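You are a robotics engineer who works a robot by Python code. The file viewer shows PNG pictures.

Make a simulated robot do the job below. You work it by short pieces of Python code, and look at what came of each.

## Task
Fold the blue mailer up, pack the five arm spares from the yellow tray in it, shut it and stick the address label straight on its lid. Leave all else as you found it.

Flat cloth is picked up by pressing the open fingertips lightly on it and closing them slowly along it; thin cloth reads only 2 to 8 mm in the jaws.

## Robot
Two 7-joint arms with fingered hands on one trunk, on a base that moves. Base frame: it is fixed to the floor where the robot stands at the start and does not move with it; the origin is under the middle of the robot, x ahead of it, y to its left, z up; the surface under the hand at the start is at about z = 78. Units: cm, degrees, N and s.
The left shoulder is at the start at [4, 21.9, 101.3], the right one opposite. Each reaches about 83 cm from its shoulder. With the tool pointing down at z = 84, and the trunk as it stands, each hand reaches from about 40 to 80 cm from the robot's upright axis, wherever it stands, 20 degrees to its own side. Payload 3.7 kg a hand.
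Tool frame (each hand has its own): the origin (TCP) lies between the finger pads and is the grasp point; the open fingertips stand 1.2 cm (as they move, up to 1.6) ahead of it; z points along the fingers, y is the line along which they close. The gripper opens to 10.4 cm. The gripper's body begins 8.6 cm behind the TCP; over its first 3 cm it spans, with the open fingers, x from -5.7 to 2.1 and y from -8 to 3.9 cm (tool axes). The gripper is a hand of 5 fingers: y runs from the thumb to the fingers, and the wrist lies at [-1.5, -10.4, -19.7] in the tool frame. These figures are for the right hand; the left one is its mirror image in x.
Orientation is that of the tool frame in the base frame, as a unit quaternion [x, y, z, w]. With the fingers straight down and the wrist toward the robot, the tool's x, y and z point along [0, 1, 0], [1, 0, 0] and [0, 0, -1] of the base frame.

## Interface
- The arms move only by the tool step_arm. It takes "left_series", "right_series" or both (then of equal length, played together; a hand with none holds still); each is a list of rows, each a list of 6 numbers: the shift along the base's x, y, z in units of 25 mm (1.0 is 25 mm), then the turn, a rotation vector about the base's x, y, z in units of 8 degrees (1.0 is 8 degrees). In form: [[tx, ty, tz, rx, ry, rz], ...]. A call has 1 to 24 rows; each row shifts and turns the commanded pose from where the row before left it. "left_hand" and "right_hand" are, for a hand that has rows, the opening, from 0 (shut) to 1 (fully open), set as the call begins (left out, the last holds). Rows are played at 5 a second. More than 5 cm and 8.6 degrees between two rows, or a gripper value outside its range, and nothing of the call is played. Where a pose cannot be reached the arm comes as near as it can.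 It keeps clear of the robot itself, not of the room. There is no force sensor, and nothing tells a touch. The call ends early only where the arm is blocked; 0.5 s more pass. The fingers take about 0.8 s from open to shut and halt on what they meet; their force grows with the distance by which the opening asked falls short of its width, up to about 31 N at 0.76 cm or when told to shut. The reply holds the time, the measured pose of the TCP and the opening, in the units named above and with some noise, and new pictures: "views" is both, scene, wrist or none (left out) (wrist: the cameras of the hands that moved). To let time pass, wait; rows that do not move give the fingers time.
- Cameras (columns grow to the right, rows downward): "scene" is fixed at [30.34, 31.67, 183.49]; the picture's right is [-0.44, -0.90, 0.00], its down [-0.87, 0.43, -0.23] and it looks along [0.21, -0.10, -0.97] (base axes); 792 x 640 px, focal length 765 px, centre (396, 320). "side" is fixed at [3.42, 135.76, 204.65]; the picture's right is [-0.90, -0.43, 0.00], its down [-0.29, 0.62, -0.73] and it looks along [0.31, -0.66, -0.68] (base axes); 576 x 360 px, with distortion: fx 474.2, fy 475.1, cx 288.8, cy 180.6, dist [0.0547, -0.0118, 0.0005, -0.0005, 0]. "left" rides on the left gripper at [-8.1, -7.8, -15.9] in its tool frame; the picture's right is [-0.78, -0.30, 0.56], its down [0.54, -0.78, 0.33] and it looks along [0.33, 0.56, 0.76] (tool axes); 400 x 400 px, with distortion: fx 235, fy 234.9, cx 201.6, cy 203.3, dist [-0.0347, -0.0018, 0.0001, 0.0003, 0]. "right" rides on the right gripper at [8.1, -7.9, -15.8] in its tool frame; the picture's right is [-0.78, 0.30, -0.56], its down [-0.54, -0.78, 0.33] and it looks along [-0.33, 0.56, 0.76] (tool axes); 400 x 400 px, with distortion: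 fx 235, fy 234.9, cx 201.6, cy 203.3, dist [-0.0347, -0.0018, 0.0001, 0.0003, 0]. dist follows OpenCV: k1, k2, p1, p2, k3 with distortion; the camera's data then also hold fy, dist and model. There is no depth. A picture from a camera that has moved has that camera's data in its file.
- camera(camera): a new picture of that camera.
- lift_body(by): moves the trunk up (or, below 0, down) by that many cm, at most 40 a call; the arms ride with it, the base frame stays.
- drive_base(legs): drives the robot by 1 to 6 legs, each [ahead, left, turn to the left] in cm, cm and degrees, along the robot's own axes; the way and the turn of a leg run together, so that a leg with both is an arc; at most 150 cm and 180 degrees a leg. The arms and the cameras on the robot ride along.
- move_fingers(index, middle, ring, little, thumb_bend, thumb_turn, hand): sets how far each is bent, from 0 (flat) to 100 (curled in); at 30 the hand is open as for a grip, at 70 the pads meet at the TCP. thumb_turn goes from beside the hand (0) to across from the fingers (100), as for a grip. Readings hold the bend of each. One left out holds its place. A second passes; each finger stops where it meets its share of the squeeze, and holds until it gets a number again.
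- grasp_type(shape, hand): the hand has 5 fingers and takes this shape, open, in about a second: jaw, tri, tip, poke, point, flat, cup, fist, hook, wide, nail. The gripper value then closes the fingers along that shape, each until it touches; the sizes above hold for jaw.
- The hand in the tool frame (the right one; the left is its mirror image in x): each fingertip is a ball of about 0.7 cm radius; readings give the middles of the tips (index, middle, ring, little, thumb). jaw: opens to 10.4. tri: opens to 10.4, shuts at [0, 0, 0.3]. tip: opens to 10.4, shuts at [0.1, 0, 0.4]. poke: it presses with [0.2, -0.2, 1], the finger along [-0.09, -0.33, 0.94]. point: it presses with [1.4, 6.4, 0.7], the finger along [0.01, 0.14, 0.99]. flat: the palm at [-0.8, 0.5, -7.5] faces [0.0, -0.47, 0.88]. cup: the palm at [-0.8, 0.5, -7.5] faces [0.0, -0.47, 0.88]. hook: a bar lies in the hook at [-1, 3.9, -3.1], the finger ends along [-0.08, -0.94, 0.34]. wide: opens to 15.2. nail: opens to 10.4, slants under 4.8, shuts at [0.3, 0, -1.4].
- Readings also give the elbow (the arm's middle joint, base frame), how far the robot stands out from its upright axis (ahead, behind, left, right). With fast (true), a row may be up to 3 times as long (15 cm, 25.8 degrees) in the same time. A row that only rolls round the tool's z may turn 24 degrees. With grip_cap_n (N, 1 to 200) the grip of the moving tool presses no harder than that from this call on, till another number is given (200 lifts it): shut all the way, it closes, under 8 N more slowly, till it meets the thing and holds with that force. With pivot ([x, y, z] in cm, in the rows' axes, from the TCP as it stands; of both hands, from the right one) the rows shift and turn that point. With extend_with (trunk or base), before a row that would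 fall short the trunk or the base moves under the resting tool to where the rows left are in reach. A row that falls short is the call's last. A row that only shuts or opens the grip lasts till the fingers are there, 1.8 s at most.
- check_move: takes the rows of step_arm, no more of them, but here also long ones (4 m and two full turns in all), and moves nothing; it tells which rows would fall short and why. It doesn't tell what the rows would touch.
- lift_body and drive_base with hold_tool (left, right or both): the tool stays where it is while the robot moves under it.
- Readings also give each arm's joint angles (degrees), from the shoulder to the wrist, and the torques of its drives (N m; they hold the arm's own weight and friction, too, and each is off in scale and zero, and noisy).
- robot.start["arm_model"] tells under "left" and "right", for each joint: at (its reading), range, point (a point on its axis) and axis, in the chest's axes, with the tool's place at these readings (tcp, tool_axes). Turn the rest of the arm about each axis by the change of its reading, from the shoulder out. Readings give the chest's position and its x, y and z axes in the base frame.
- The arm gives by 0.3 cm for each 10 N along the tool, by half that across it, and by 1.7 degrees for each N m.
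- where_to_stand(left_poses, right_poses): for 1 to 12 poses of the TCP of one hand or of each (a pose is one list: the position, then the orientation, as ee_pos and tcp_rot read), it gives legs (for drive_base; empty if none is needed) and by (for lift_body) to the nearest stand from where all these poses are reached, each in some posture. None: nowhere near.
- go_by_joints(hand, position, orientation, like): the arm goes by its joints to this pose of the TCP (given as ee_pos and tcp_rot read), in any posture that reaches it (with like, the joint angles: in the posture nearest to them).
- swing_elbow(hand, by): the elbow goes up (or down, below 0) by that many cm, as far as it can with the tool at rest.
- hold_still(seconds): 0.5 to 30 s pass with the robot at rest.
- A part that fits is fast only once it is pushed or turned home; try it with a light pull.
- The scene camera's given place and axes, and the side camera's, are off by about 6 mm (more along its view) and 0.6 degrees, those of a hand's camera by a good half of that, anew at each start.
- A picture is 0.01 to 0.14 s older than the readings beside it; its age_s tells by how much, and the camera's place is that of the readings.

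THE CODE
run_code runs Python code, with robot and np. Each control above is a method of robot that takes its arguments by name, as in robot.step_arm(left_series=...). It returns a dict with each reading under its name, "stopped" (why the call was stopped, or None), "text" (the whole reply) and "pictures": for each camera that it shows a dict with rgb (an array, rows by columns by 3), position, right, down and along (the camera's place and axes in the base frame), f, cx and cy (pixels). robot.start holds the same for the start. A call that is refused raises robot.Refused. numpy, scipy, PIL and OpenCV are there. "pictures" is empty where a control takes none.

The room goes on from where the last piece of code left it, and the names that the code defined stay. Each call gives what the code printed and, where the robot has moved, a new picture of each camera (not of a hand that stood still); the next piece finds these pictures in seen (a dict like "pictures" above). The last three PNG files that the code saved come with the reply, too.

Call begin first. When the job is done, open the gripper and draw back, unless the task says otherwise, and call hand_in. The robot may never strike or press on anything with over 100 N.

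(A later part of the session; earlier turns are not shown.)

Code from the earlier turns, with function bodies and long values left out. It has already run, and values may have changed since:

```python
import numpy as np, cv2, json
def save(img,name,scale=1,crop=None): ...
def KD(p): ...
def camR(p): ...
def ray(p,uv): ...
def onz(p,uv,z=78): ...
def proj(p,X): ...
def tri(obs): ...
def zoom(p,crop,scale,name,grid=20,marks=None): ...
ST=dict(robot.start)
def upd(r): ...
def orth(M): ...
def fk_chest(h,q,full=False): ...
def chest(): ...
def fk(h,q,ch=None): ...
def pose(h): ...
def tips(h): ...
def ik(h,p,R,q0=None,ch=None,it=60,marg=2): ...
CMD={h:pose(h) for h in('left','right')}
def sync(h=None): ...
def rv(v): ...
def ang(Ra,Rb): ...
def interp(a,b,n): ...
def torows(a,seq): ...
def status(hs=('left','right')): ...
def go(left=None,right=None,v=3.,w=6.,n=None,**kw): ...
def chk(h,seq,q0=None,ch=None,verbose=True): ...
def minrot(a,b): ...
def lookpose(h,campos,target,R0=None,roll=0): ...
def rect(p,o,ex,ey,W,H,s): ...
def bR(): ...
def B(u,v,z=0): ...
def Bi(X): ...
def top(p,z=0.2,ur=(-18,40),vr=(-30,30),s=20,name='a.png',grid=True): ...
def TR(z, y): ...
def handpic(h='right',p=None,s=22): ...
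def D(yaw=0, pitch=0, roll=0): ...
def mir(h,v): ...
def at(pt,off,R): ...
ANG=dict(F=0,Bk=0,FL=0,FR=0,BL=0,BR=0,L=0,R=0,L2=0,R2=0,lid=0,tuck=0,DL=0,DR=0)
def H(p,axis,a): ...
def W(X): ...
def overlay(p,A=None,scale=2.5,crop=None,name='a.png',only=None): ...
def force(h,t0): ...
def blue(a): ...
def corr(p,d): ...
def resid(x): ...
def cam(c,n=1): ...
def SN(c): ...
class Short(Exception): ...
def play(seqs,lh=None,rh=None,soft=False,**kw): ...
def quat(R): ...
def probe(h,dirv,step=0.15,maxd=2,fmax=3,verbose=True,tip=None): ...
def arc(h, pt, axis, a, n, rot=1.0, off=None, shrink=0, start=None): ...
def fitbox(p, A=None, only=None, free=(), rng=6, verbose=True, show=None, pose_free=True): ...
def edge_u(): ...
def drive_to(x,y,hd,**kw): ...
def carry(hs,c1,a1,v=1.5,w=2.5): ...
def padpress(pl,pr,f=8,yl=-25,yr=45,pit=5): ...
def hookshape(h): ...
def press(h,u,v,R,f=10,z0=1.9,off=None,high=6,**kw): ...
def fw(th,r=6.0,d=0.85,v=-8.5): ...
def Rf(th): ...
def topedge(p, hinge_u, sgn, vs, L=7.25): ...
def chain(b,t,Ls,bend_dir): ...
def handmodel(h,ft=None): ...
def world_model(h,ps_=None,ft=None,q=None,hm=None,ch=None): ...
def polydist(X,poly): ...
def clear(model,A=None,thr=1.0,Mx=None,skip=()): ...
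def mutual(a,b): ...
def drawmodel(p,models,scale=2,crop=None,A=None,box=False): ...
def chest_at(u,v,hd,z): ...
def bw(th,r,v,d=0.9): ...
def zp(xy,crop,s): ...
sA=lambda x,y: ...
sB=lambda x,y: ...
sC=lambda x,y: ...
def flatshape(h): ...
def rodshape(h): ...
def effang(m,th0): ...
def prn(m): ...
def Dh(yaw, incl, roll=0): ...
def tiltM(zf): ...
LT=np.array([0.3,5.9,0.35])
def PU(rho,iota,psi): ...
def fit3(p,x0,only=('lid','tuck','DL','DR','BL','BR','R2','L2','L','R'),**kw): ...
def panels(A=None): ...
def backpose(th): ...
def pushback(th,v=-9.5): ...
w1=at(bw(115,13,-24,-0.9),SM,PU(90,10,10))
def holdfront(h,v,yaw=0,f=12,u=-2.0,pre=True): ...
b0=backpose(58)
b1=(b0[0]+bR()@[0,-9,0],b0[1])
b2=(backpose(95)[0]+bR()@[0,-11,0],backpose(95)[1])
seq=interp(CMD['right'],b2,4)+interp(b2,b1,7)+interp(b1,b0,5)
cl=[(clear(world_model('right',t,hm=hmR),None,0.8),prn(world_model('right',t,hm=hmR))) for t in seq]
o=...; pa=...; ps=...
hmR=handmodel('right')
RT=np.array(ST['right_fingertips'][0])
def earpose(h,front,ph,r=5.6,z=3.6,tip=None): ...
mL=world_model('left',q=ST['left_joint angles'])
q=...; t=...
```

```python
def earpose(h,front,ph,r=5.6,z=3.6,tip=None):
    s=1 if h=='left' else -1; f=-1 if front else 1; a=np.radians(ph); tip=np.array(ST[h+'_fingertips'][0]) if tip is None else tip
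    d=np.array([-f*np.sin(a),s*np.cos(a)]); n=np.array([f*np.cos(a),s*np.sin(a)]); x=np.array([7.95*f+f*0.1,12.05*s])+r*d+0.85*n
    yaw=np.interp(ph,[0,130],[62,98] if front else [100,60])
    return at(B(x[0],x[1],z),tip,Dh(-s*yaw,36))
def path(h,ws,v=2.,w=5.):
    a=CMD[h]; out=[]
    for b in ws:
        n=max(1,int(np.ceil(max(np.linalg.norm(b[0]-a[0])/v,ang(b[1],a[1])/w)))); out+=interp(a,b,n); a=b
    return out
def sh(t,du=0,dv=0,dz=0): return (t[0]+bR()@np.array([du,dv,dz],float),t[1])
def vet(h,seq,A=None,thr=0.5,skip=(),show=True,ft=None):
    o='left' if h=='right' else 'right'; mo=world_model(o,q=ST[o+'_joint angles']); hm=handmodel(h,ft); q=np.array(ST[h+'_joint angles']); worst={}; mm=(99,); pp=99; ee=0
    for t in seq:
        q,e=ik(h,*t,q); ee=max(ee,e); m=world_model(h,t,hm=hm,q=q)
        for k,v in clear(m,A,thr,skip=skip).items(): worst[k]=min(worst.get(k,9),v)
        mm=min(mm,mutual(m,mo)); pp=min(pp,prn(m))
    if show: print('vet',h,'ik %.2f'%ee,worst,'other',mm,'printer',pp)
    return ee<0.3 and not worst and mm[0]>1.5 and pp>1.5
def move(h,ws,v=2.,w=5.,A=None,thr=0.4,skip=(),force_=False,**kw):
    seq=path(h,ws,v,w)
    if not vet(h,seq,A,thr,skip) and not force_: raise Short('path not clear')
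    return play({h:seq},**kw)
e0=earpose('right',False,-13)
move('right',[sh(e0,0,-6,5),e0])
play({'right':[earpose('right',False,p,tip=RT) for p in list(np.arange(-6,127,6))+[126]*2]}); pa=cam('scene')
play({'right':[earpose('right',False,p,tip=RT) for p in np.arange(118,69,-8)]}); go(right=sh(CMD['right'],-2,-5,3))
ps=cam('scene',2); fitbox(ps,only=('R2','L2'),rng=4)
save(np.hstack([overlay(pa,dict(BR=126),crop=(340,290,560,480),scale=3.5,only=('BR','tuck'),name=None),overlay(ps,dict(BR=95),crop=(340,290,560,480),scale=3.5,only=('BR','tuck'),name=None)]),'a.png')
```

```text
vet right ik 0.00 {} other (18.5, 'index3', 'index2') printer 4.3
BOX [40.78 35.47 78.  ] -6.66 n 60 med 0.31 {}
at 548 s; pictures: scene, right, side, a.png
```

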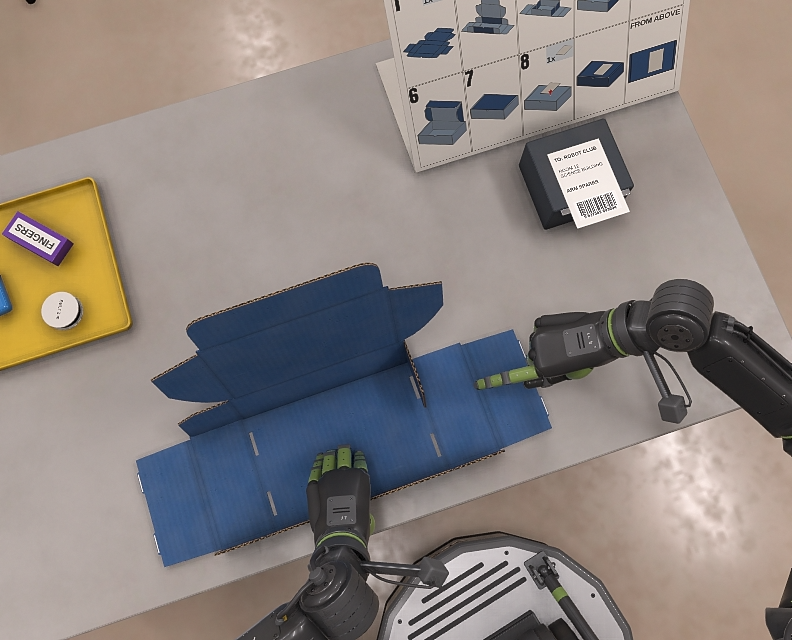

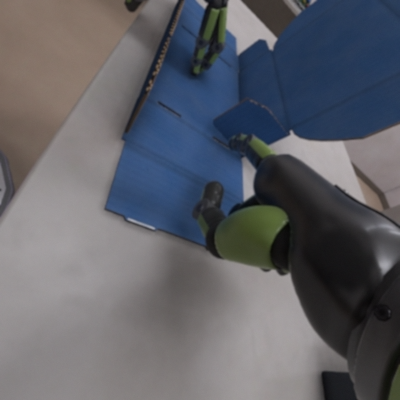

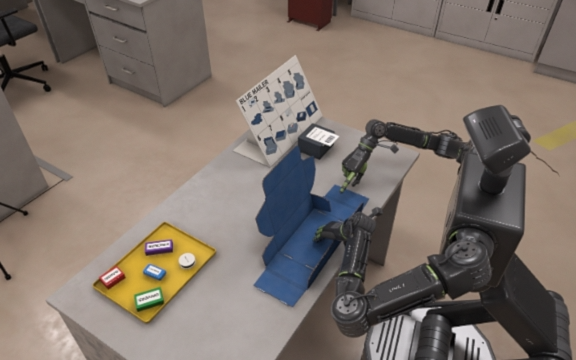

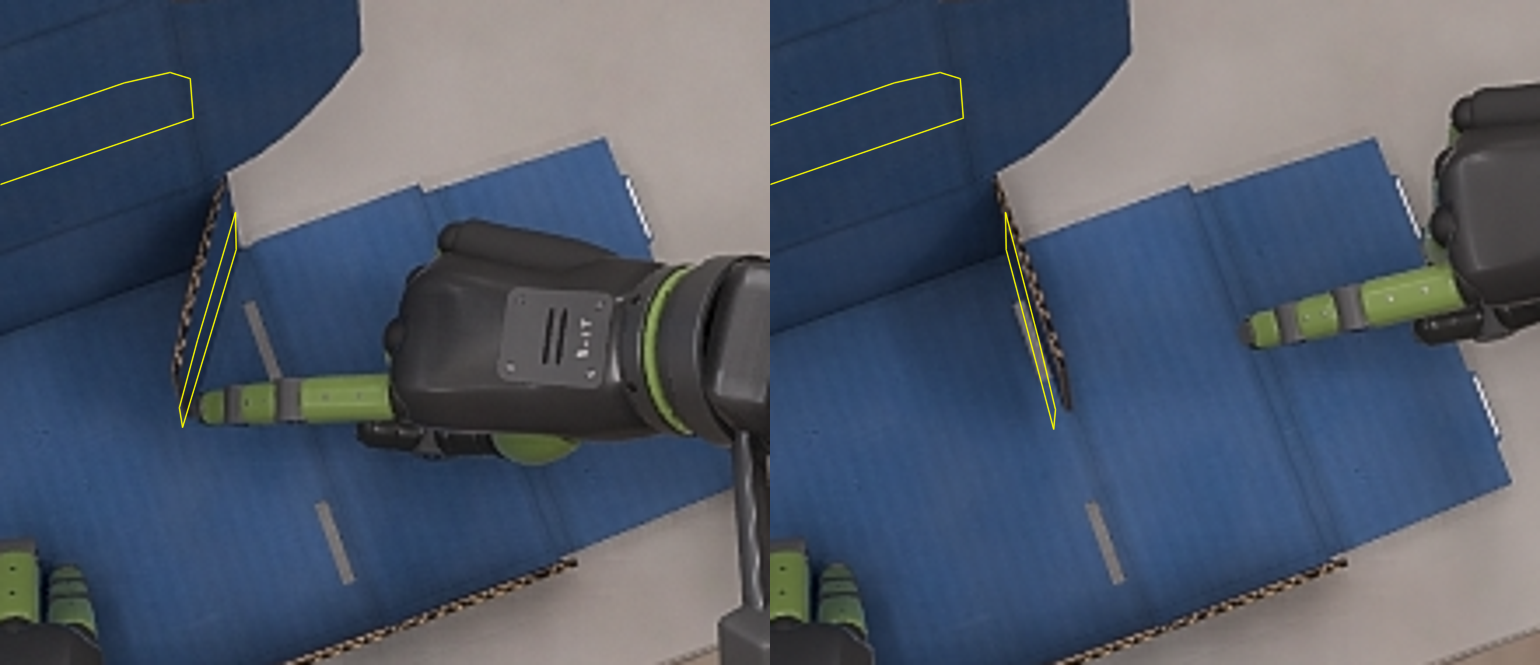

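```python
LID=('lid','tuck','DL','DR','BL')
print(fit3(pa,dict(Bk=75.,lid=0.1),only=LID,rng=6,pose_free=False)); print(fit3(ps,dict(Bk=75.,lid=0.1),only=LID,rng=6,pose_free=False))
upd(robot.hold_still(seconds=15)); p2=cam('scene',2); o=fit3(p2,dict(Bk=75.,lid=0.1),only=LID,rng=6,pose_free=False)
save(np.hstack([overlay(p2,dict(o,BR=90),crop=(130,240,560,580),scale=2.3,name=None),overlay(cam('right'),dict(o,BR=90),scale=1.955,name=None)[:781]][:1]),'a.png'); overlay(cam('right'),dict(o,BR=90),scale=4,crop=(80,0,340,230),name='b.png')
```

```text
BOX [40.78 35.36 78.  ] -6.66 n 122 med 0.45 {'Bk': 77.9, 'lid': -0.7}
{'Bk': 77.9, 'lid': -0.7}
BOX [40.78 35.36 78.  ] -6.66 n 122 med 0.40 {'Bk': 77.9, 'lid': -0.7}
{'Bk': 77.9, 'lid': -0.7}
BOX [40.78 35.36 78.  ] -6.66 n 123 med 0.50 {'Bk': 78.0, 'lid': -1.0}
at 568 s; pictures: scene, side, a.png, b.png
```

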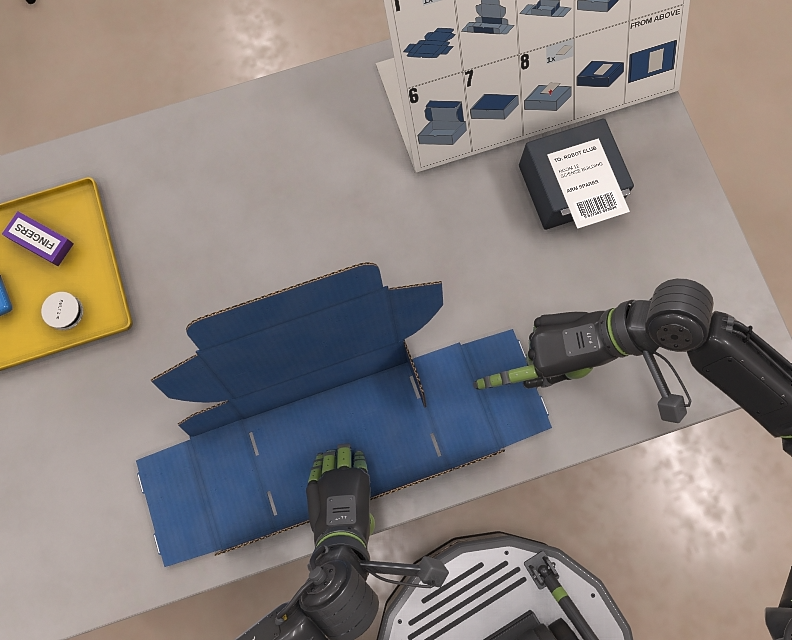

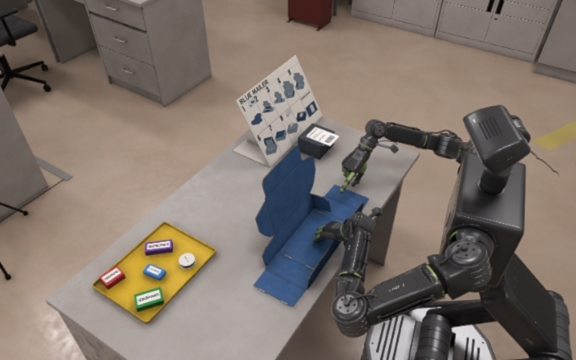

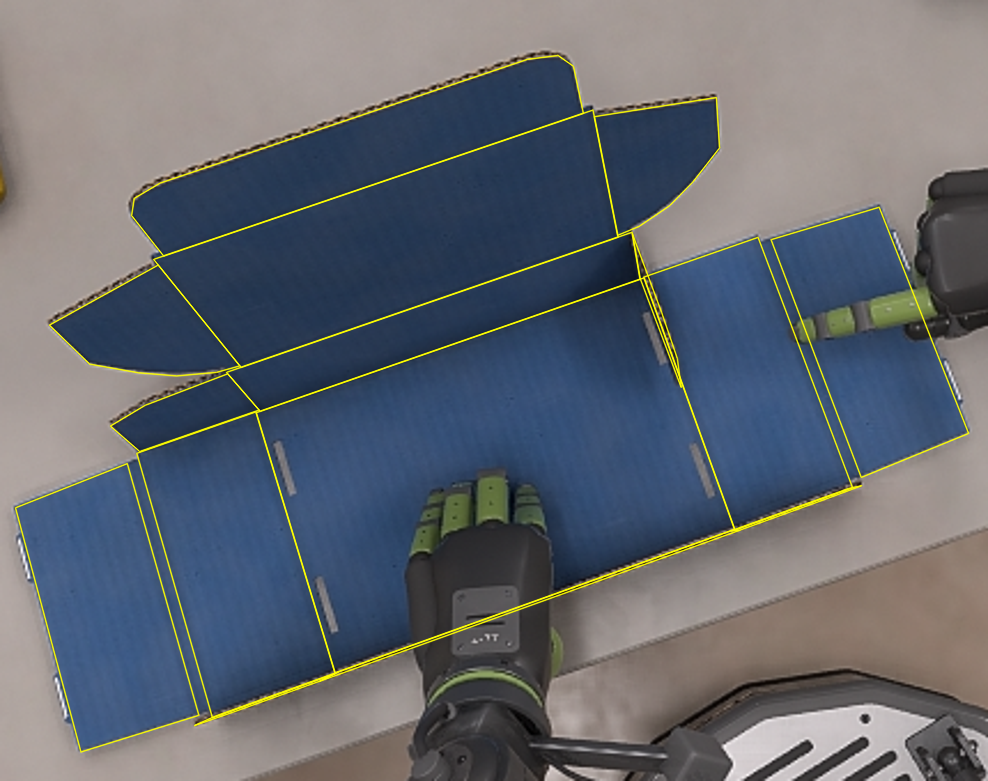

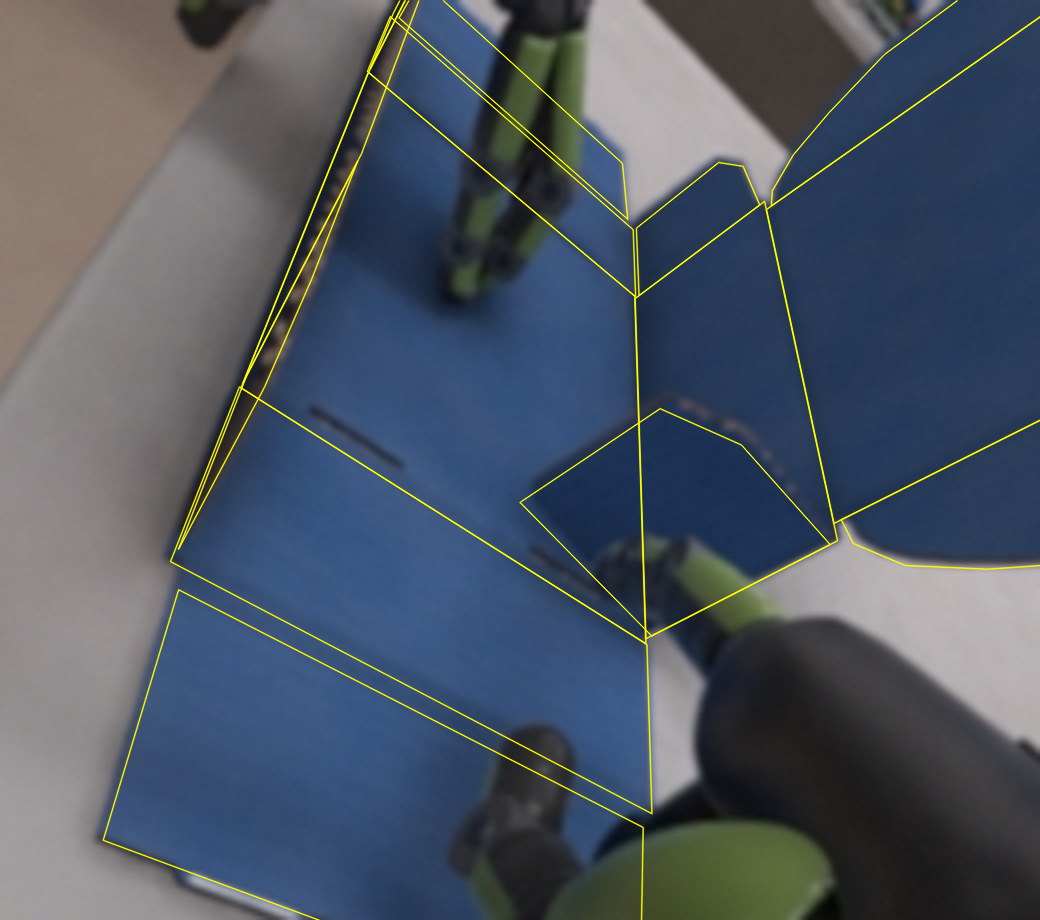

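```python
ANG.update(Bk=78,lid=-1,BR=91)
def earpath(h,front,mx=130):
    return [earpose(h,front,p,r=np.interp(p,[60,mx],[4.9,6.2]),z=np.interp(p,[60,mx],[4.1,3.2])) for p in list(np.arange(-6,mx,6))+[mx]*2]
e0=earpose('right',True,-14,r=5,z=4.1)
move('right',[sh(CMD['right'],0,-3,5),sh(e0,0,-4,7),e0])
fw_=earpath('right',True); print(robot.check_move(right_series=torows(CMD['right'],fw_[:24]))['text'][:200])
play({'right':fw_}); pa=cam('scene')
play({'right':[earpose('right',True,p,r=6.2,z=3.2) for p in np.arange(122,73,-8)]}); go(right=sh(CMD['right'],2,-4,6))
ps=cam('scene',2); fitbox(ps,only=('L2',),rng=4,pose_free=False)
save(np.hstack([overlay(pa,dict(FR=130),crop=(340,320,560,510),scale=3.5,only=('FR','F'),name=None),overlay(ps,dict(FR=95),crop=(340,320,560,510),scale=3.5,only=('FR','F'),name=None)]),'a.png')
overlay(cam('right'),dict(FR=95),scale=2.4,name='b.png')
```

```text
vet right ik 0.64 {} other (15.0, 'index2', 'camera') printer 13.2
Traceback (most recent call last):
  File "code67", line 6, in <module>
    move('right',[sh(CMD['right'],0,-3,5),sh(e0,0,-4,7),e0])
    ~~~~^^^^^^^^^^^^^^^^^^^^^^^^^^^^^^^^^^^^^^^^^^^^^^^^^^^^
  File "code65", line 23, in move
    if not vet(h,seq,A,thr,skip) and not force_: raise Short('path not clear')
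                                                 ^^^^^^^^^^^^^^^^^^^^^^^^^^^^^
Short: path not clear
at 568 s; pictures: none, as the robot has not moved
```

```python
def earpose(h,front,ph,r=5.6,z=3.6,tip=None):
    s=1 if h=='left' else -1; f=-1 if front else 1; a=np.radians(ph); tip=np.array(ST[h+'_fingertips'][0]) if tip is None else tip
    d=np.array([-f*np.sin(a),s*np.cos(a)]); n=np.array([f*np.cos(a),s*np.sin(a)]); x=np.array([7.95*f+f*0.1,12.05*s])+r*d+0.85*n
    yaw=np.interp(ph,[0,130],[62,92] if front else [100,60])
    return at(B(x[0],x[1],z),tip,Dh(-s*yaw,31 if front else 36))
def rcheck(h,seq):
    k=int(np.ceil(len(seq)/24)); s=seq[k-1::k][:24]
    t=robot.check_move(**{h+'_series':torows(CMD[h],s)})['text']; ok=t.startswith('every row')
    if not ok: print(t[:700])
    return ok
e0=earpose('right',True,-14,r=5,z=4.1); ws=[sh(CMD['right'],0,-4,1),sh(e0,1,-6,2),sh(e0,0,-5,1),e0]
seq=path('right',ws); vet('right',seq); fw_=earpath('right',True); print(rcheck('right',seq+fw_)); vet('right',fw_,skip=('FR',),thr=1.0)
```

```text
vet right ik 0.00 {} other (15.2, 'index3', 'index1') printer 12.0
True
vet right ik 0.02 {} other (5.6, 'index3', 'index2') printer 13.5
at 571 s; pictures: scene, side
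```

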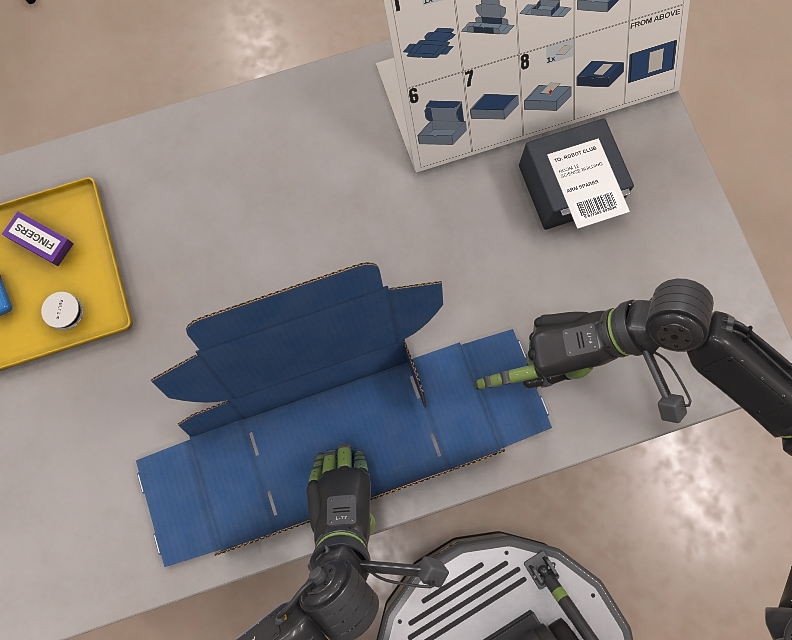

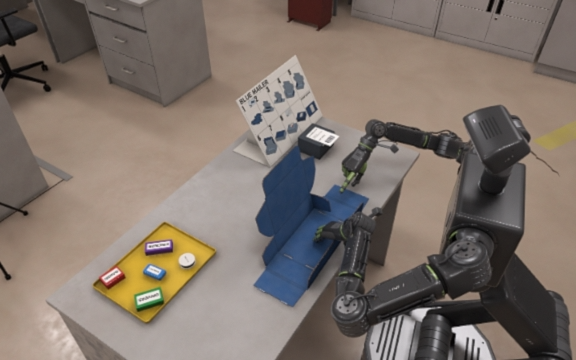

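```python
play({'right':seq}); play({'right':fw_}); pa=cam('scene')
play({'right':[earpose('right',True,p,r=6.2,z=3.2) for p in np.arange(122,73,-8)]}); go(right=sh(CMD['right'],2,-4,6))
ps=cam('scene',2)
save(np.hstack([overlay(pa,dict(FR=130),crop=(340,320,560,510),scale=3.5,only=('FR','F'),name=None),overlay(ps,dict(FR=95),crop=(340,320,560,510),scale=3.5,only=('FR','F'),name=None)]),'a.png')
overlay(cam('right'),dict(FR=95),scale=4,crop=(60,0,320,230),name='b.png',only=('FR','F','BR','Bk'))
```

```text
at 588 s; pictures: scene, right, side, a.png, b.png
```

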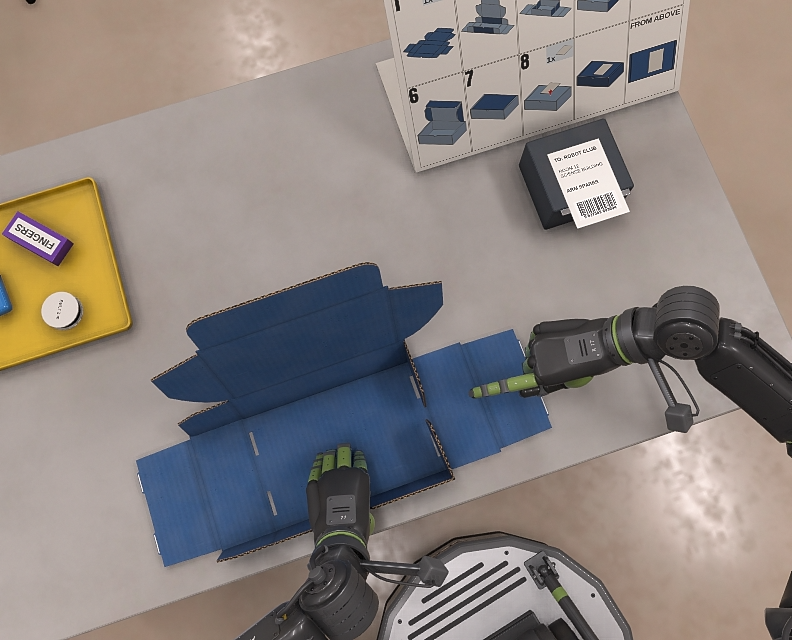

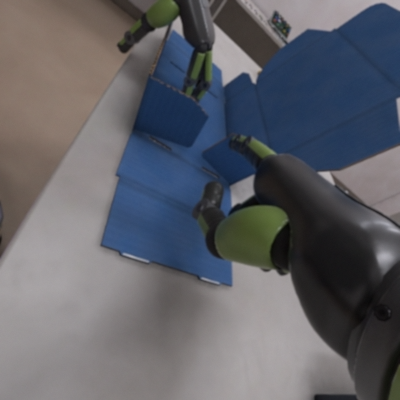

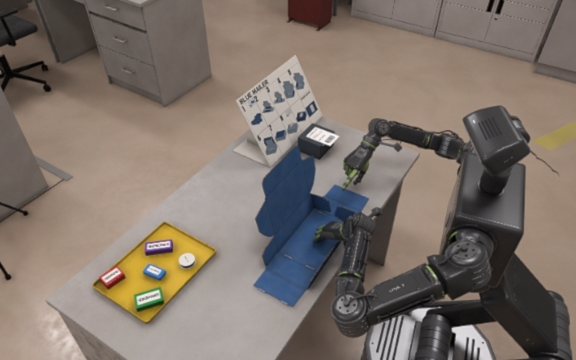

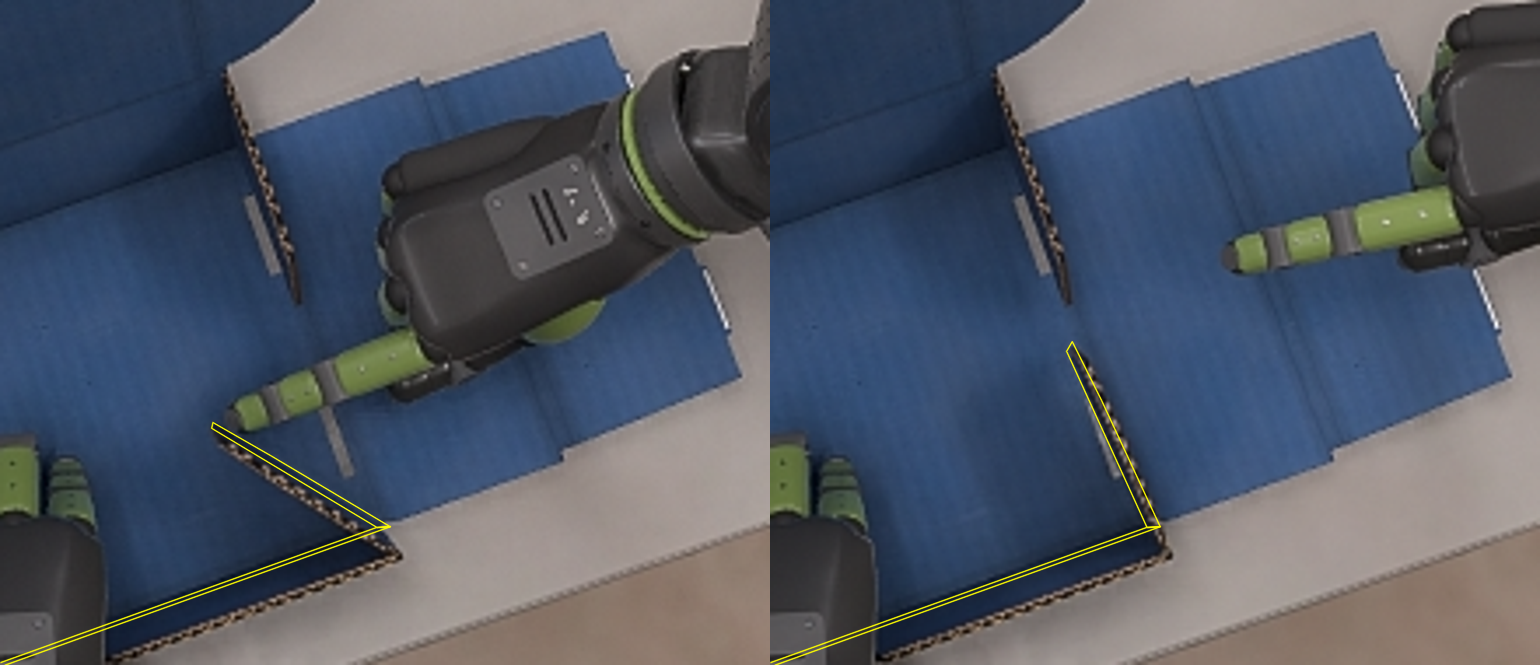

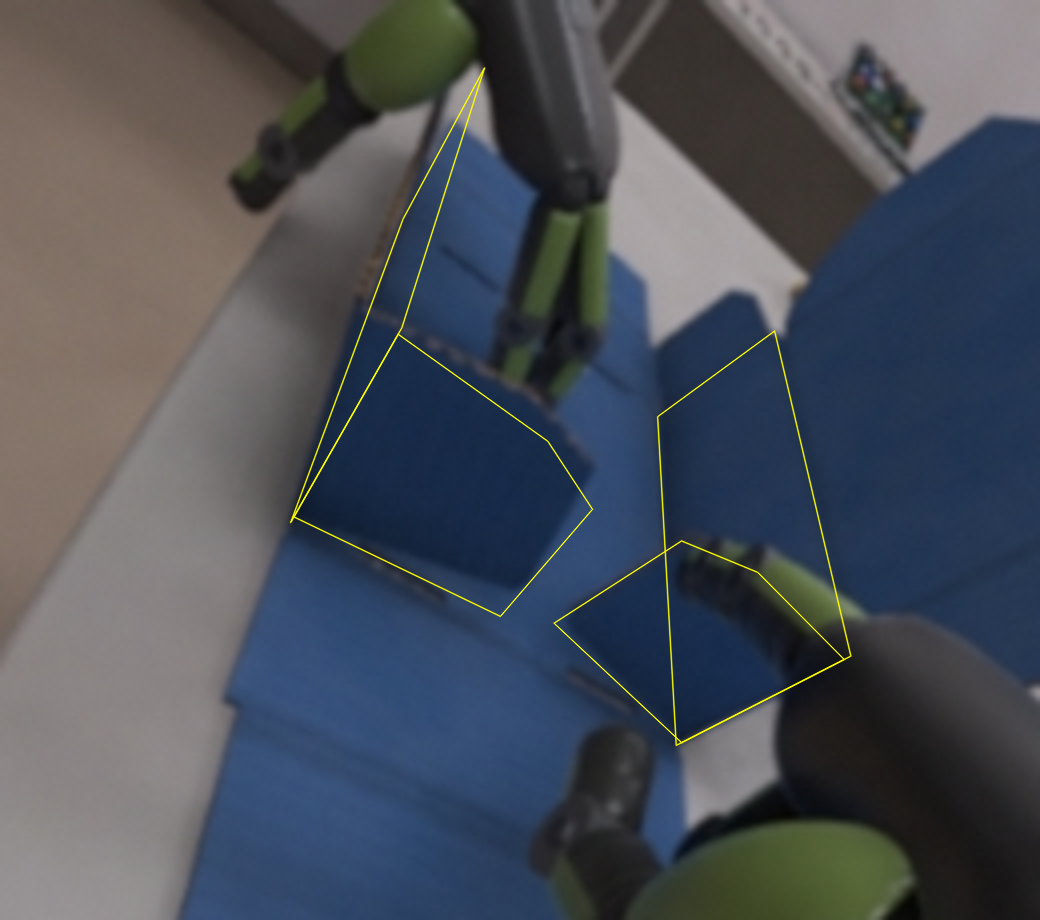

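```python
ANG.update(F=79,FR=94)
def earpress(h,u,z=6.85):
    s=1 if h=='left' else -1; tip=np.array(ST[h+'_fingertips'][0]); R=Dh(-s*80,12)
    t=at(B(u,s*10.2,z),tip,R); move(h,[sh(t,0,0,3)]); go(**{h:t},v=0.5); go(**{h:(None,None)},n=3); p=cam('scene'); go(**{h:sh(t,0,0,3)},v=1); return p
pa=earpress('right',-3.2); pb=earpress('right',4.0); go(right=sh(CMD['right'],0,-8,2))
ps=cam('scene',2); o=fit3(ps,dict(Bk=84.,lid=0.1),only=LID,rng=10,pose_free=False)
save(np.hstack([overlay(p,dict(F=88,Bk=88),crop=(340,250,520,510),scale=2.8,only=('F','tuck'),name=None) for p in(pa,pb,ps)]),'a.png')
```

```text
vet right ik 0.00 {} other (7.3, 'index3', 'palm') printer 16.1
vet right ik 0.00 {} other (7.7, 'index3', 'index1') printer 10.3
BOX [40.78 35.36 78.  ] -6.66 n 119 med 0.40 {'Bk': 81.7, 'lid': -1.1}
at 604 s; pictures: scene, right, side, a.png
```

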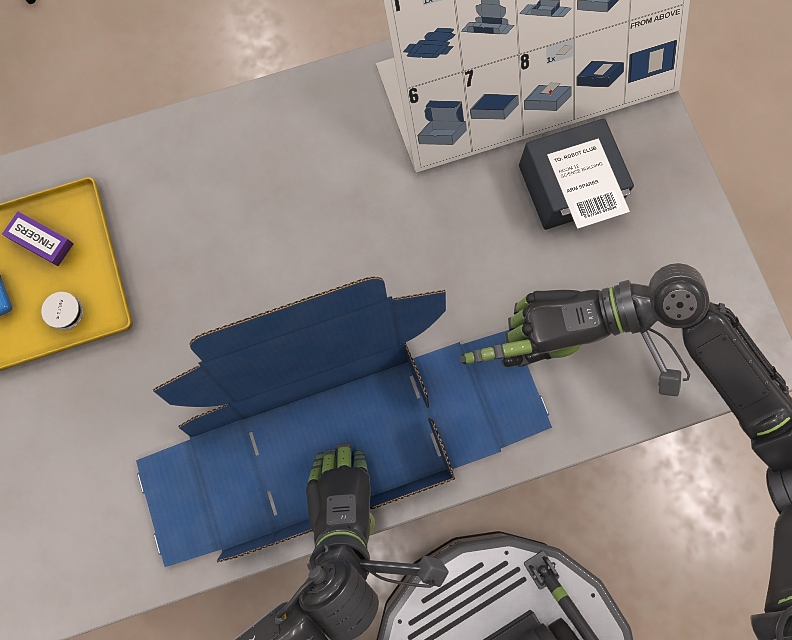

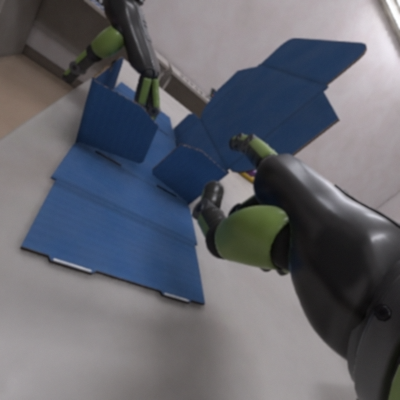

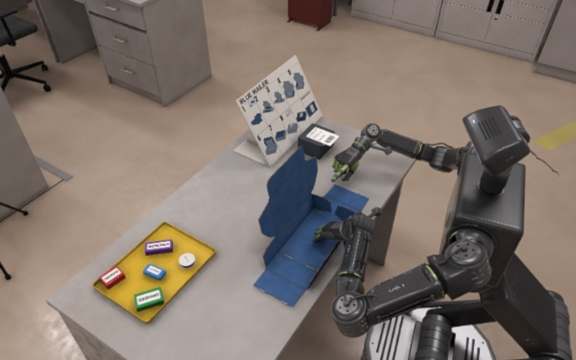

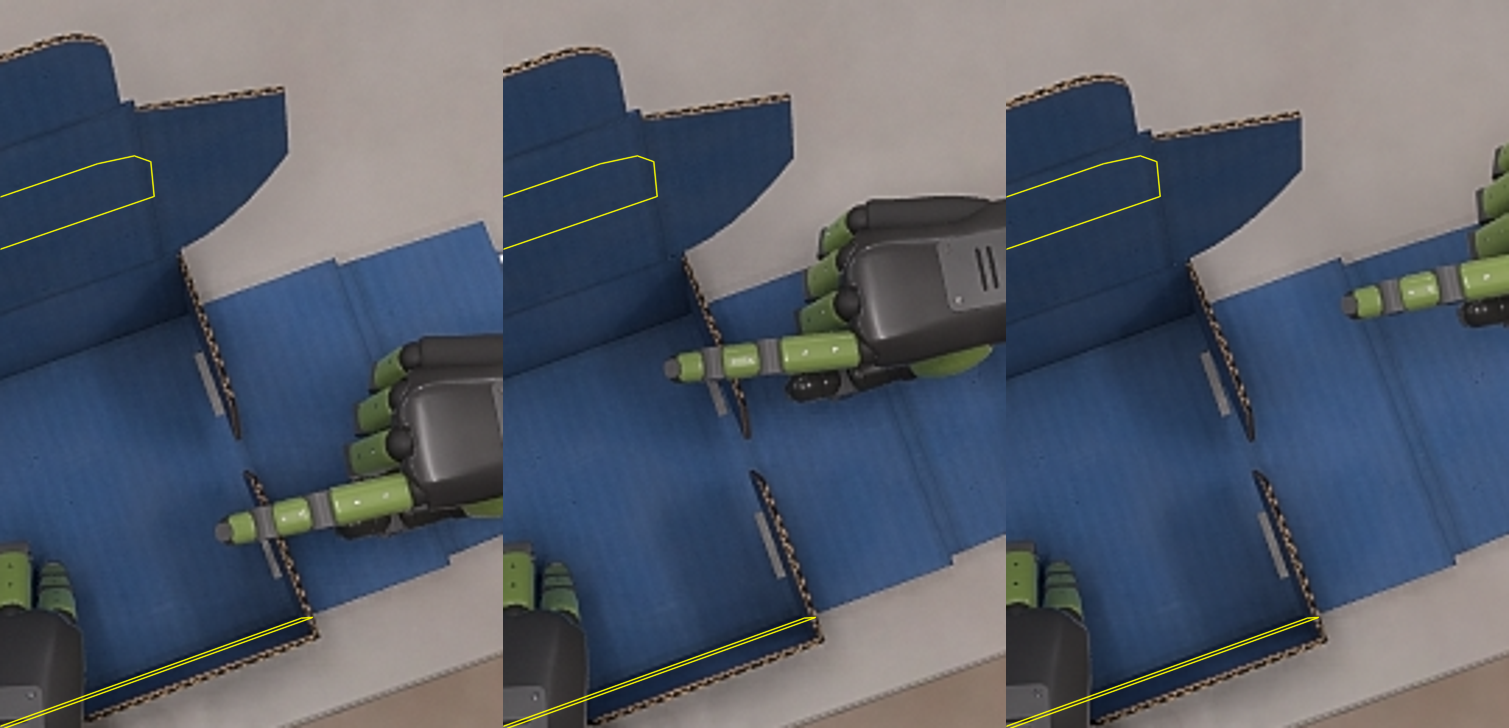

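```python
ANG.update(o)
pr0=cam('right',2)
t=at(B(-3.2,-10.2,8.2),RT,Dh(80,12)); move('right',[sh(t,0,0,2),t])
go(right=(None,None),n=2); t0=np.array(ST['right_joint torques']); pics=[cam('right')['rgb'][40:260,40:300]]
for i in range(6):
    go(right=sh(CMD['right'],0,0,-0.45),n=2); print(Bi(CMD['right'][0]+CMD['right'][1]@RT),Bi(tips('right')[0]),force('right',t0)@bR(),ST['right_bend'][0],ST['right_fingertips'][0])
    if i%2: pics.append(cam('right')['rgb'][40:260,40:300])
pa=cam('scene'); go(right=sh(CMD['right'],0,0,4),v=1)
save(np.vstack([np.hstack(pics[:2]),np.hstack(pics[2:])]),'a.png',2.6); save(pr0['rgb'][50:260,40:260],'b.png',4.5)
overlay(pa,dict(F=88,Bk=88),crop=(340,380,520,510),scale=4,only=('F','tuck'),name='c.png')
```

```text
vet right ik 0.00 {} other (7.1, 'index3', 'index1') printer 11.6
[ -3.2  -10.2    7.75] [-3.06 -9.93  7.68] [-1.78 -2.79  1.95] 0.0 [1.07, 9.67, -2.49]
[ -3.2 -10.2   7.3] [ -2.94 -10.12   7.55] [3.94 0.35 5.43] 0.0 [1.12, 9.66, -2.61]
[ -3.2  -10.2    6.85] [ -2.57 -10.12   7.15] [ 5.12 -0.97  8.63] 0.0 [0.78, 9.64, -2.4]
[ -3.2 -10.2   6.4] [ -1.95 -10.29   7.03] [8.1  1.82 7.54] 0.0 [0.2, 9.81, -2.71]
[ -3.2  -10.2    5.95] [ -2.18 -10.3    7.01] [7.66 0.45 8.38] 0.0 [0.43, 9.89, -2.91]
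[ -3.2 -10.2   5.5] [ -3.06 -10.17   7.24] [ 8.91  1.04 16.7 ] 0.0 [1.62, 10.01, -3.07]
at 619 s; pictures: scene, right, side, a.png, b.png, c.png
```

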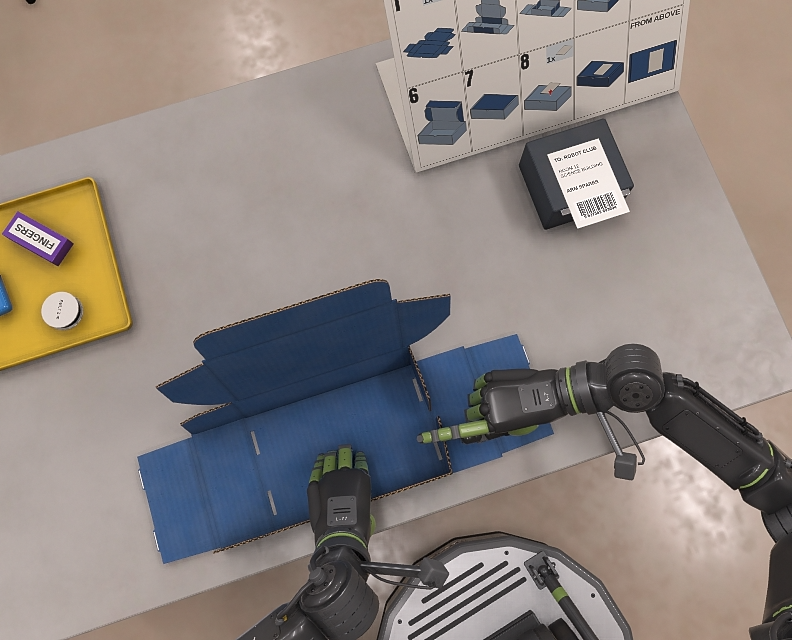

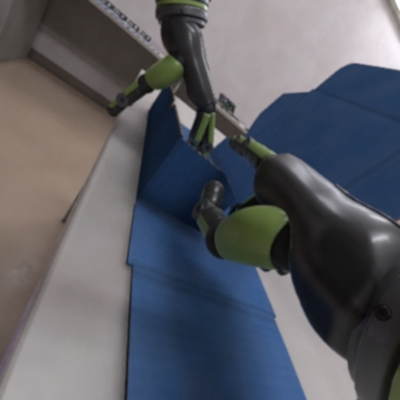

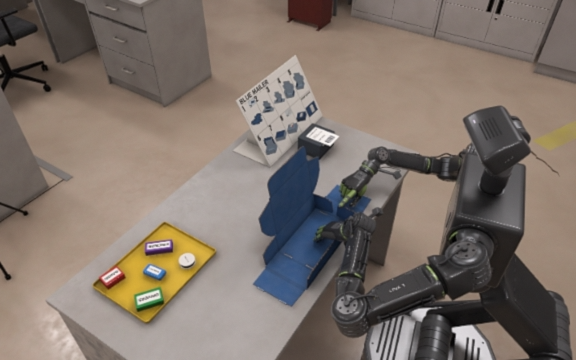

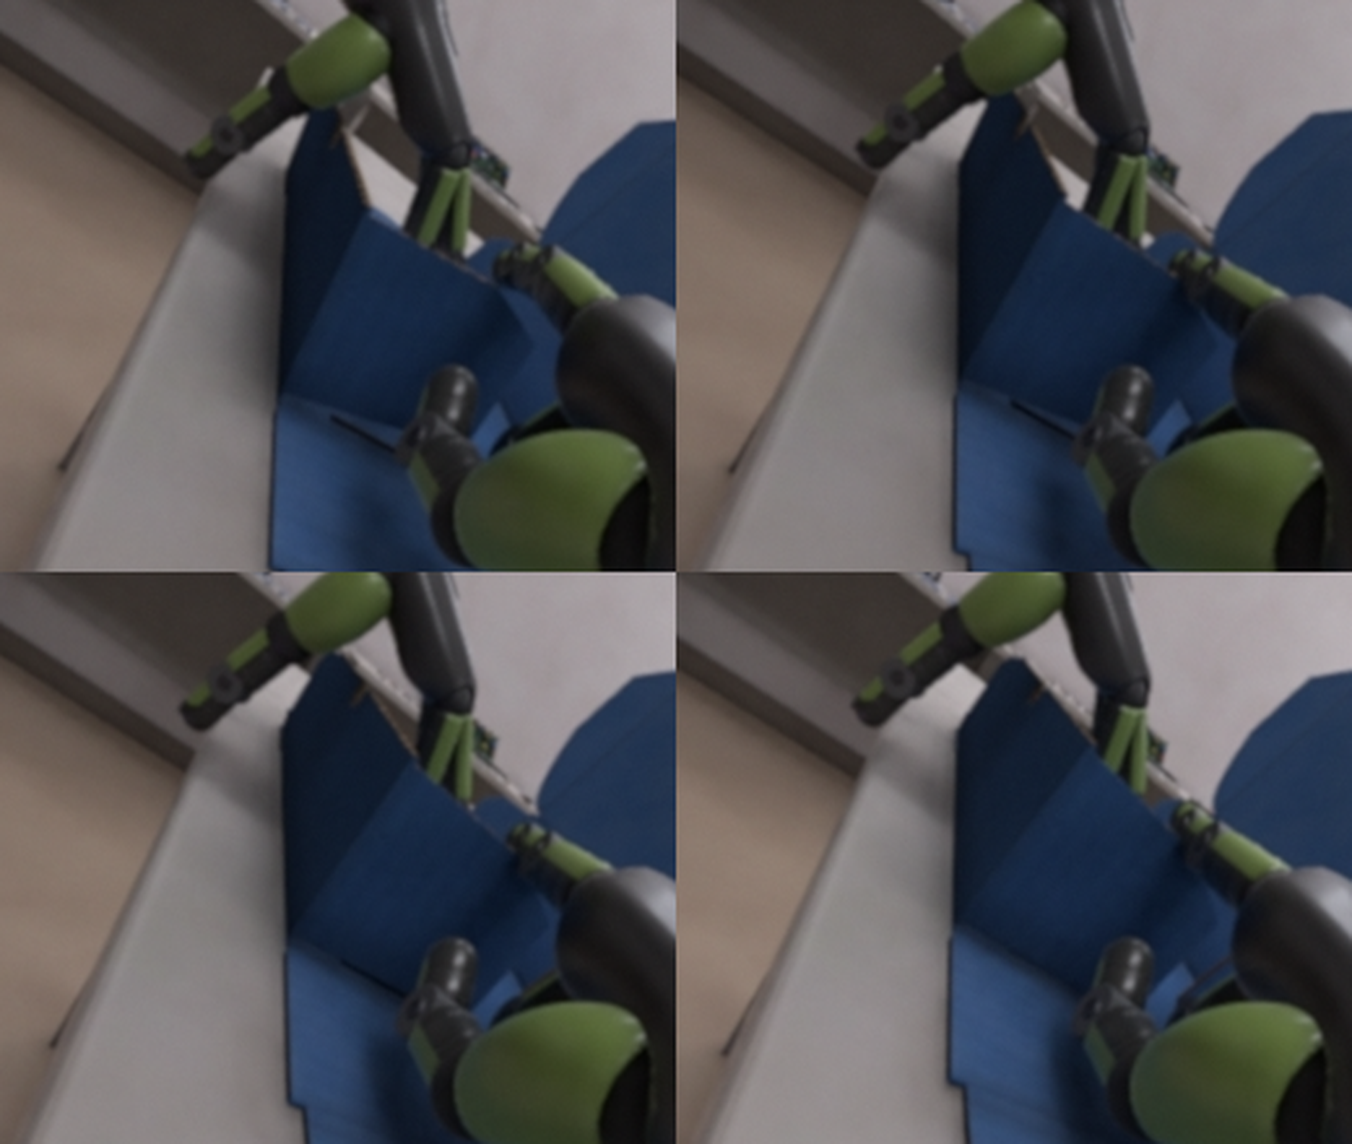

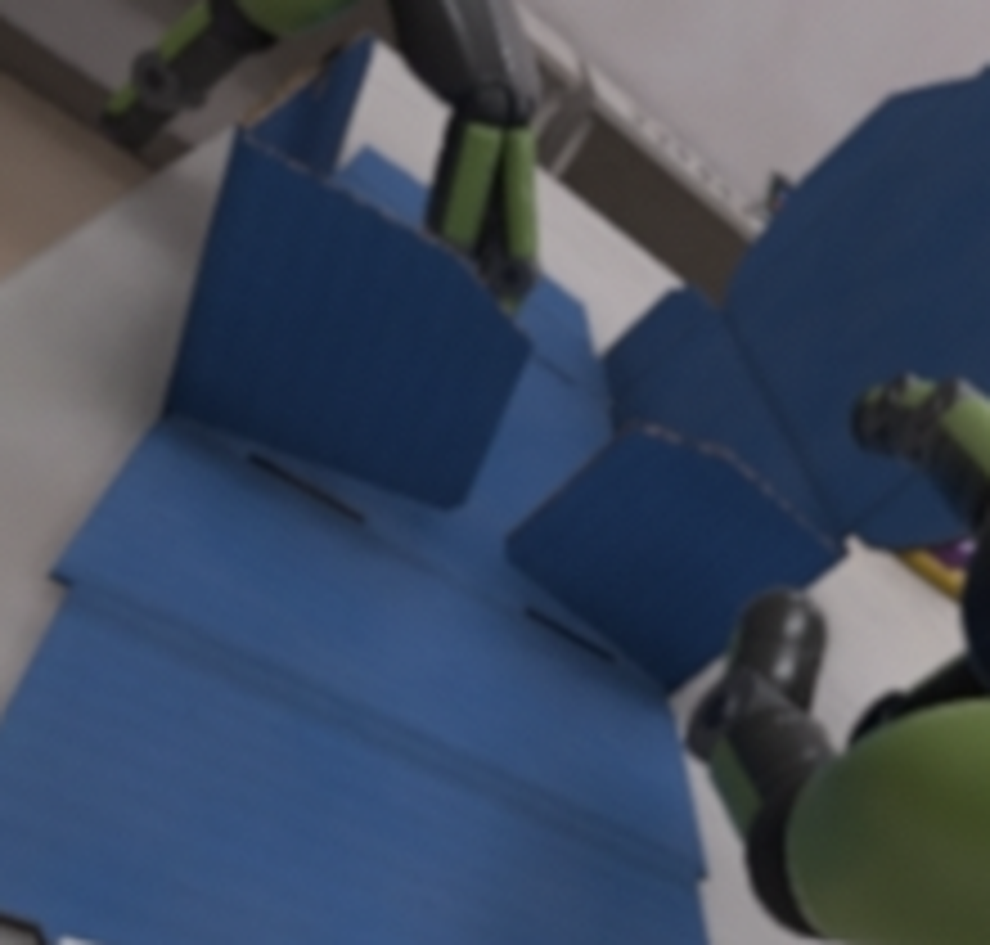

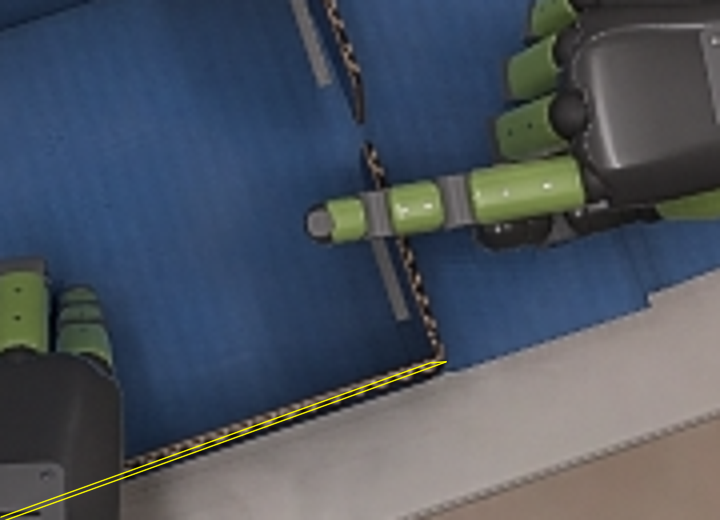

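```python
go(right=sh(CMD['right'],0,-14,5))
ps=cam('scene',3); fitbox(ps,only=('L2','R2'),rng=6); o=fit3(ps,dict(Bk=83.,lid=-1.),only=LID,rng=8,pose_free=False); ANG.update(o); ANG.update(F=88,FR=90,BR=90)
save(np.hstack([overlay(ps,crop=(370,320,500,500),scale=5,only=('FR','BR'),name=None),overlay(ps,crop=(370,320,500,500),scale=5,only=('x',),name=None)]),'a.png')
```

```text
BOX [40.58 35.37 78.  ] -7.95 n 64 med 0.32 {}
BOX [40.58 35.26 78.  ] -7.95 n 120 med 0.47 {'Bk': 81.9, 'lid': -1.4}
at 625 s; pictures: scene, right, side, a.png
```

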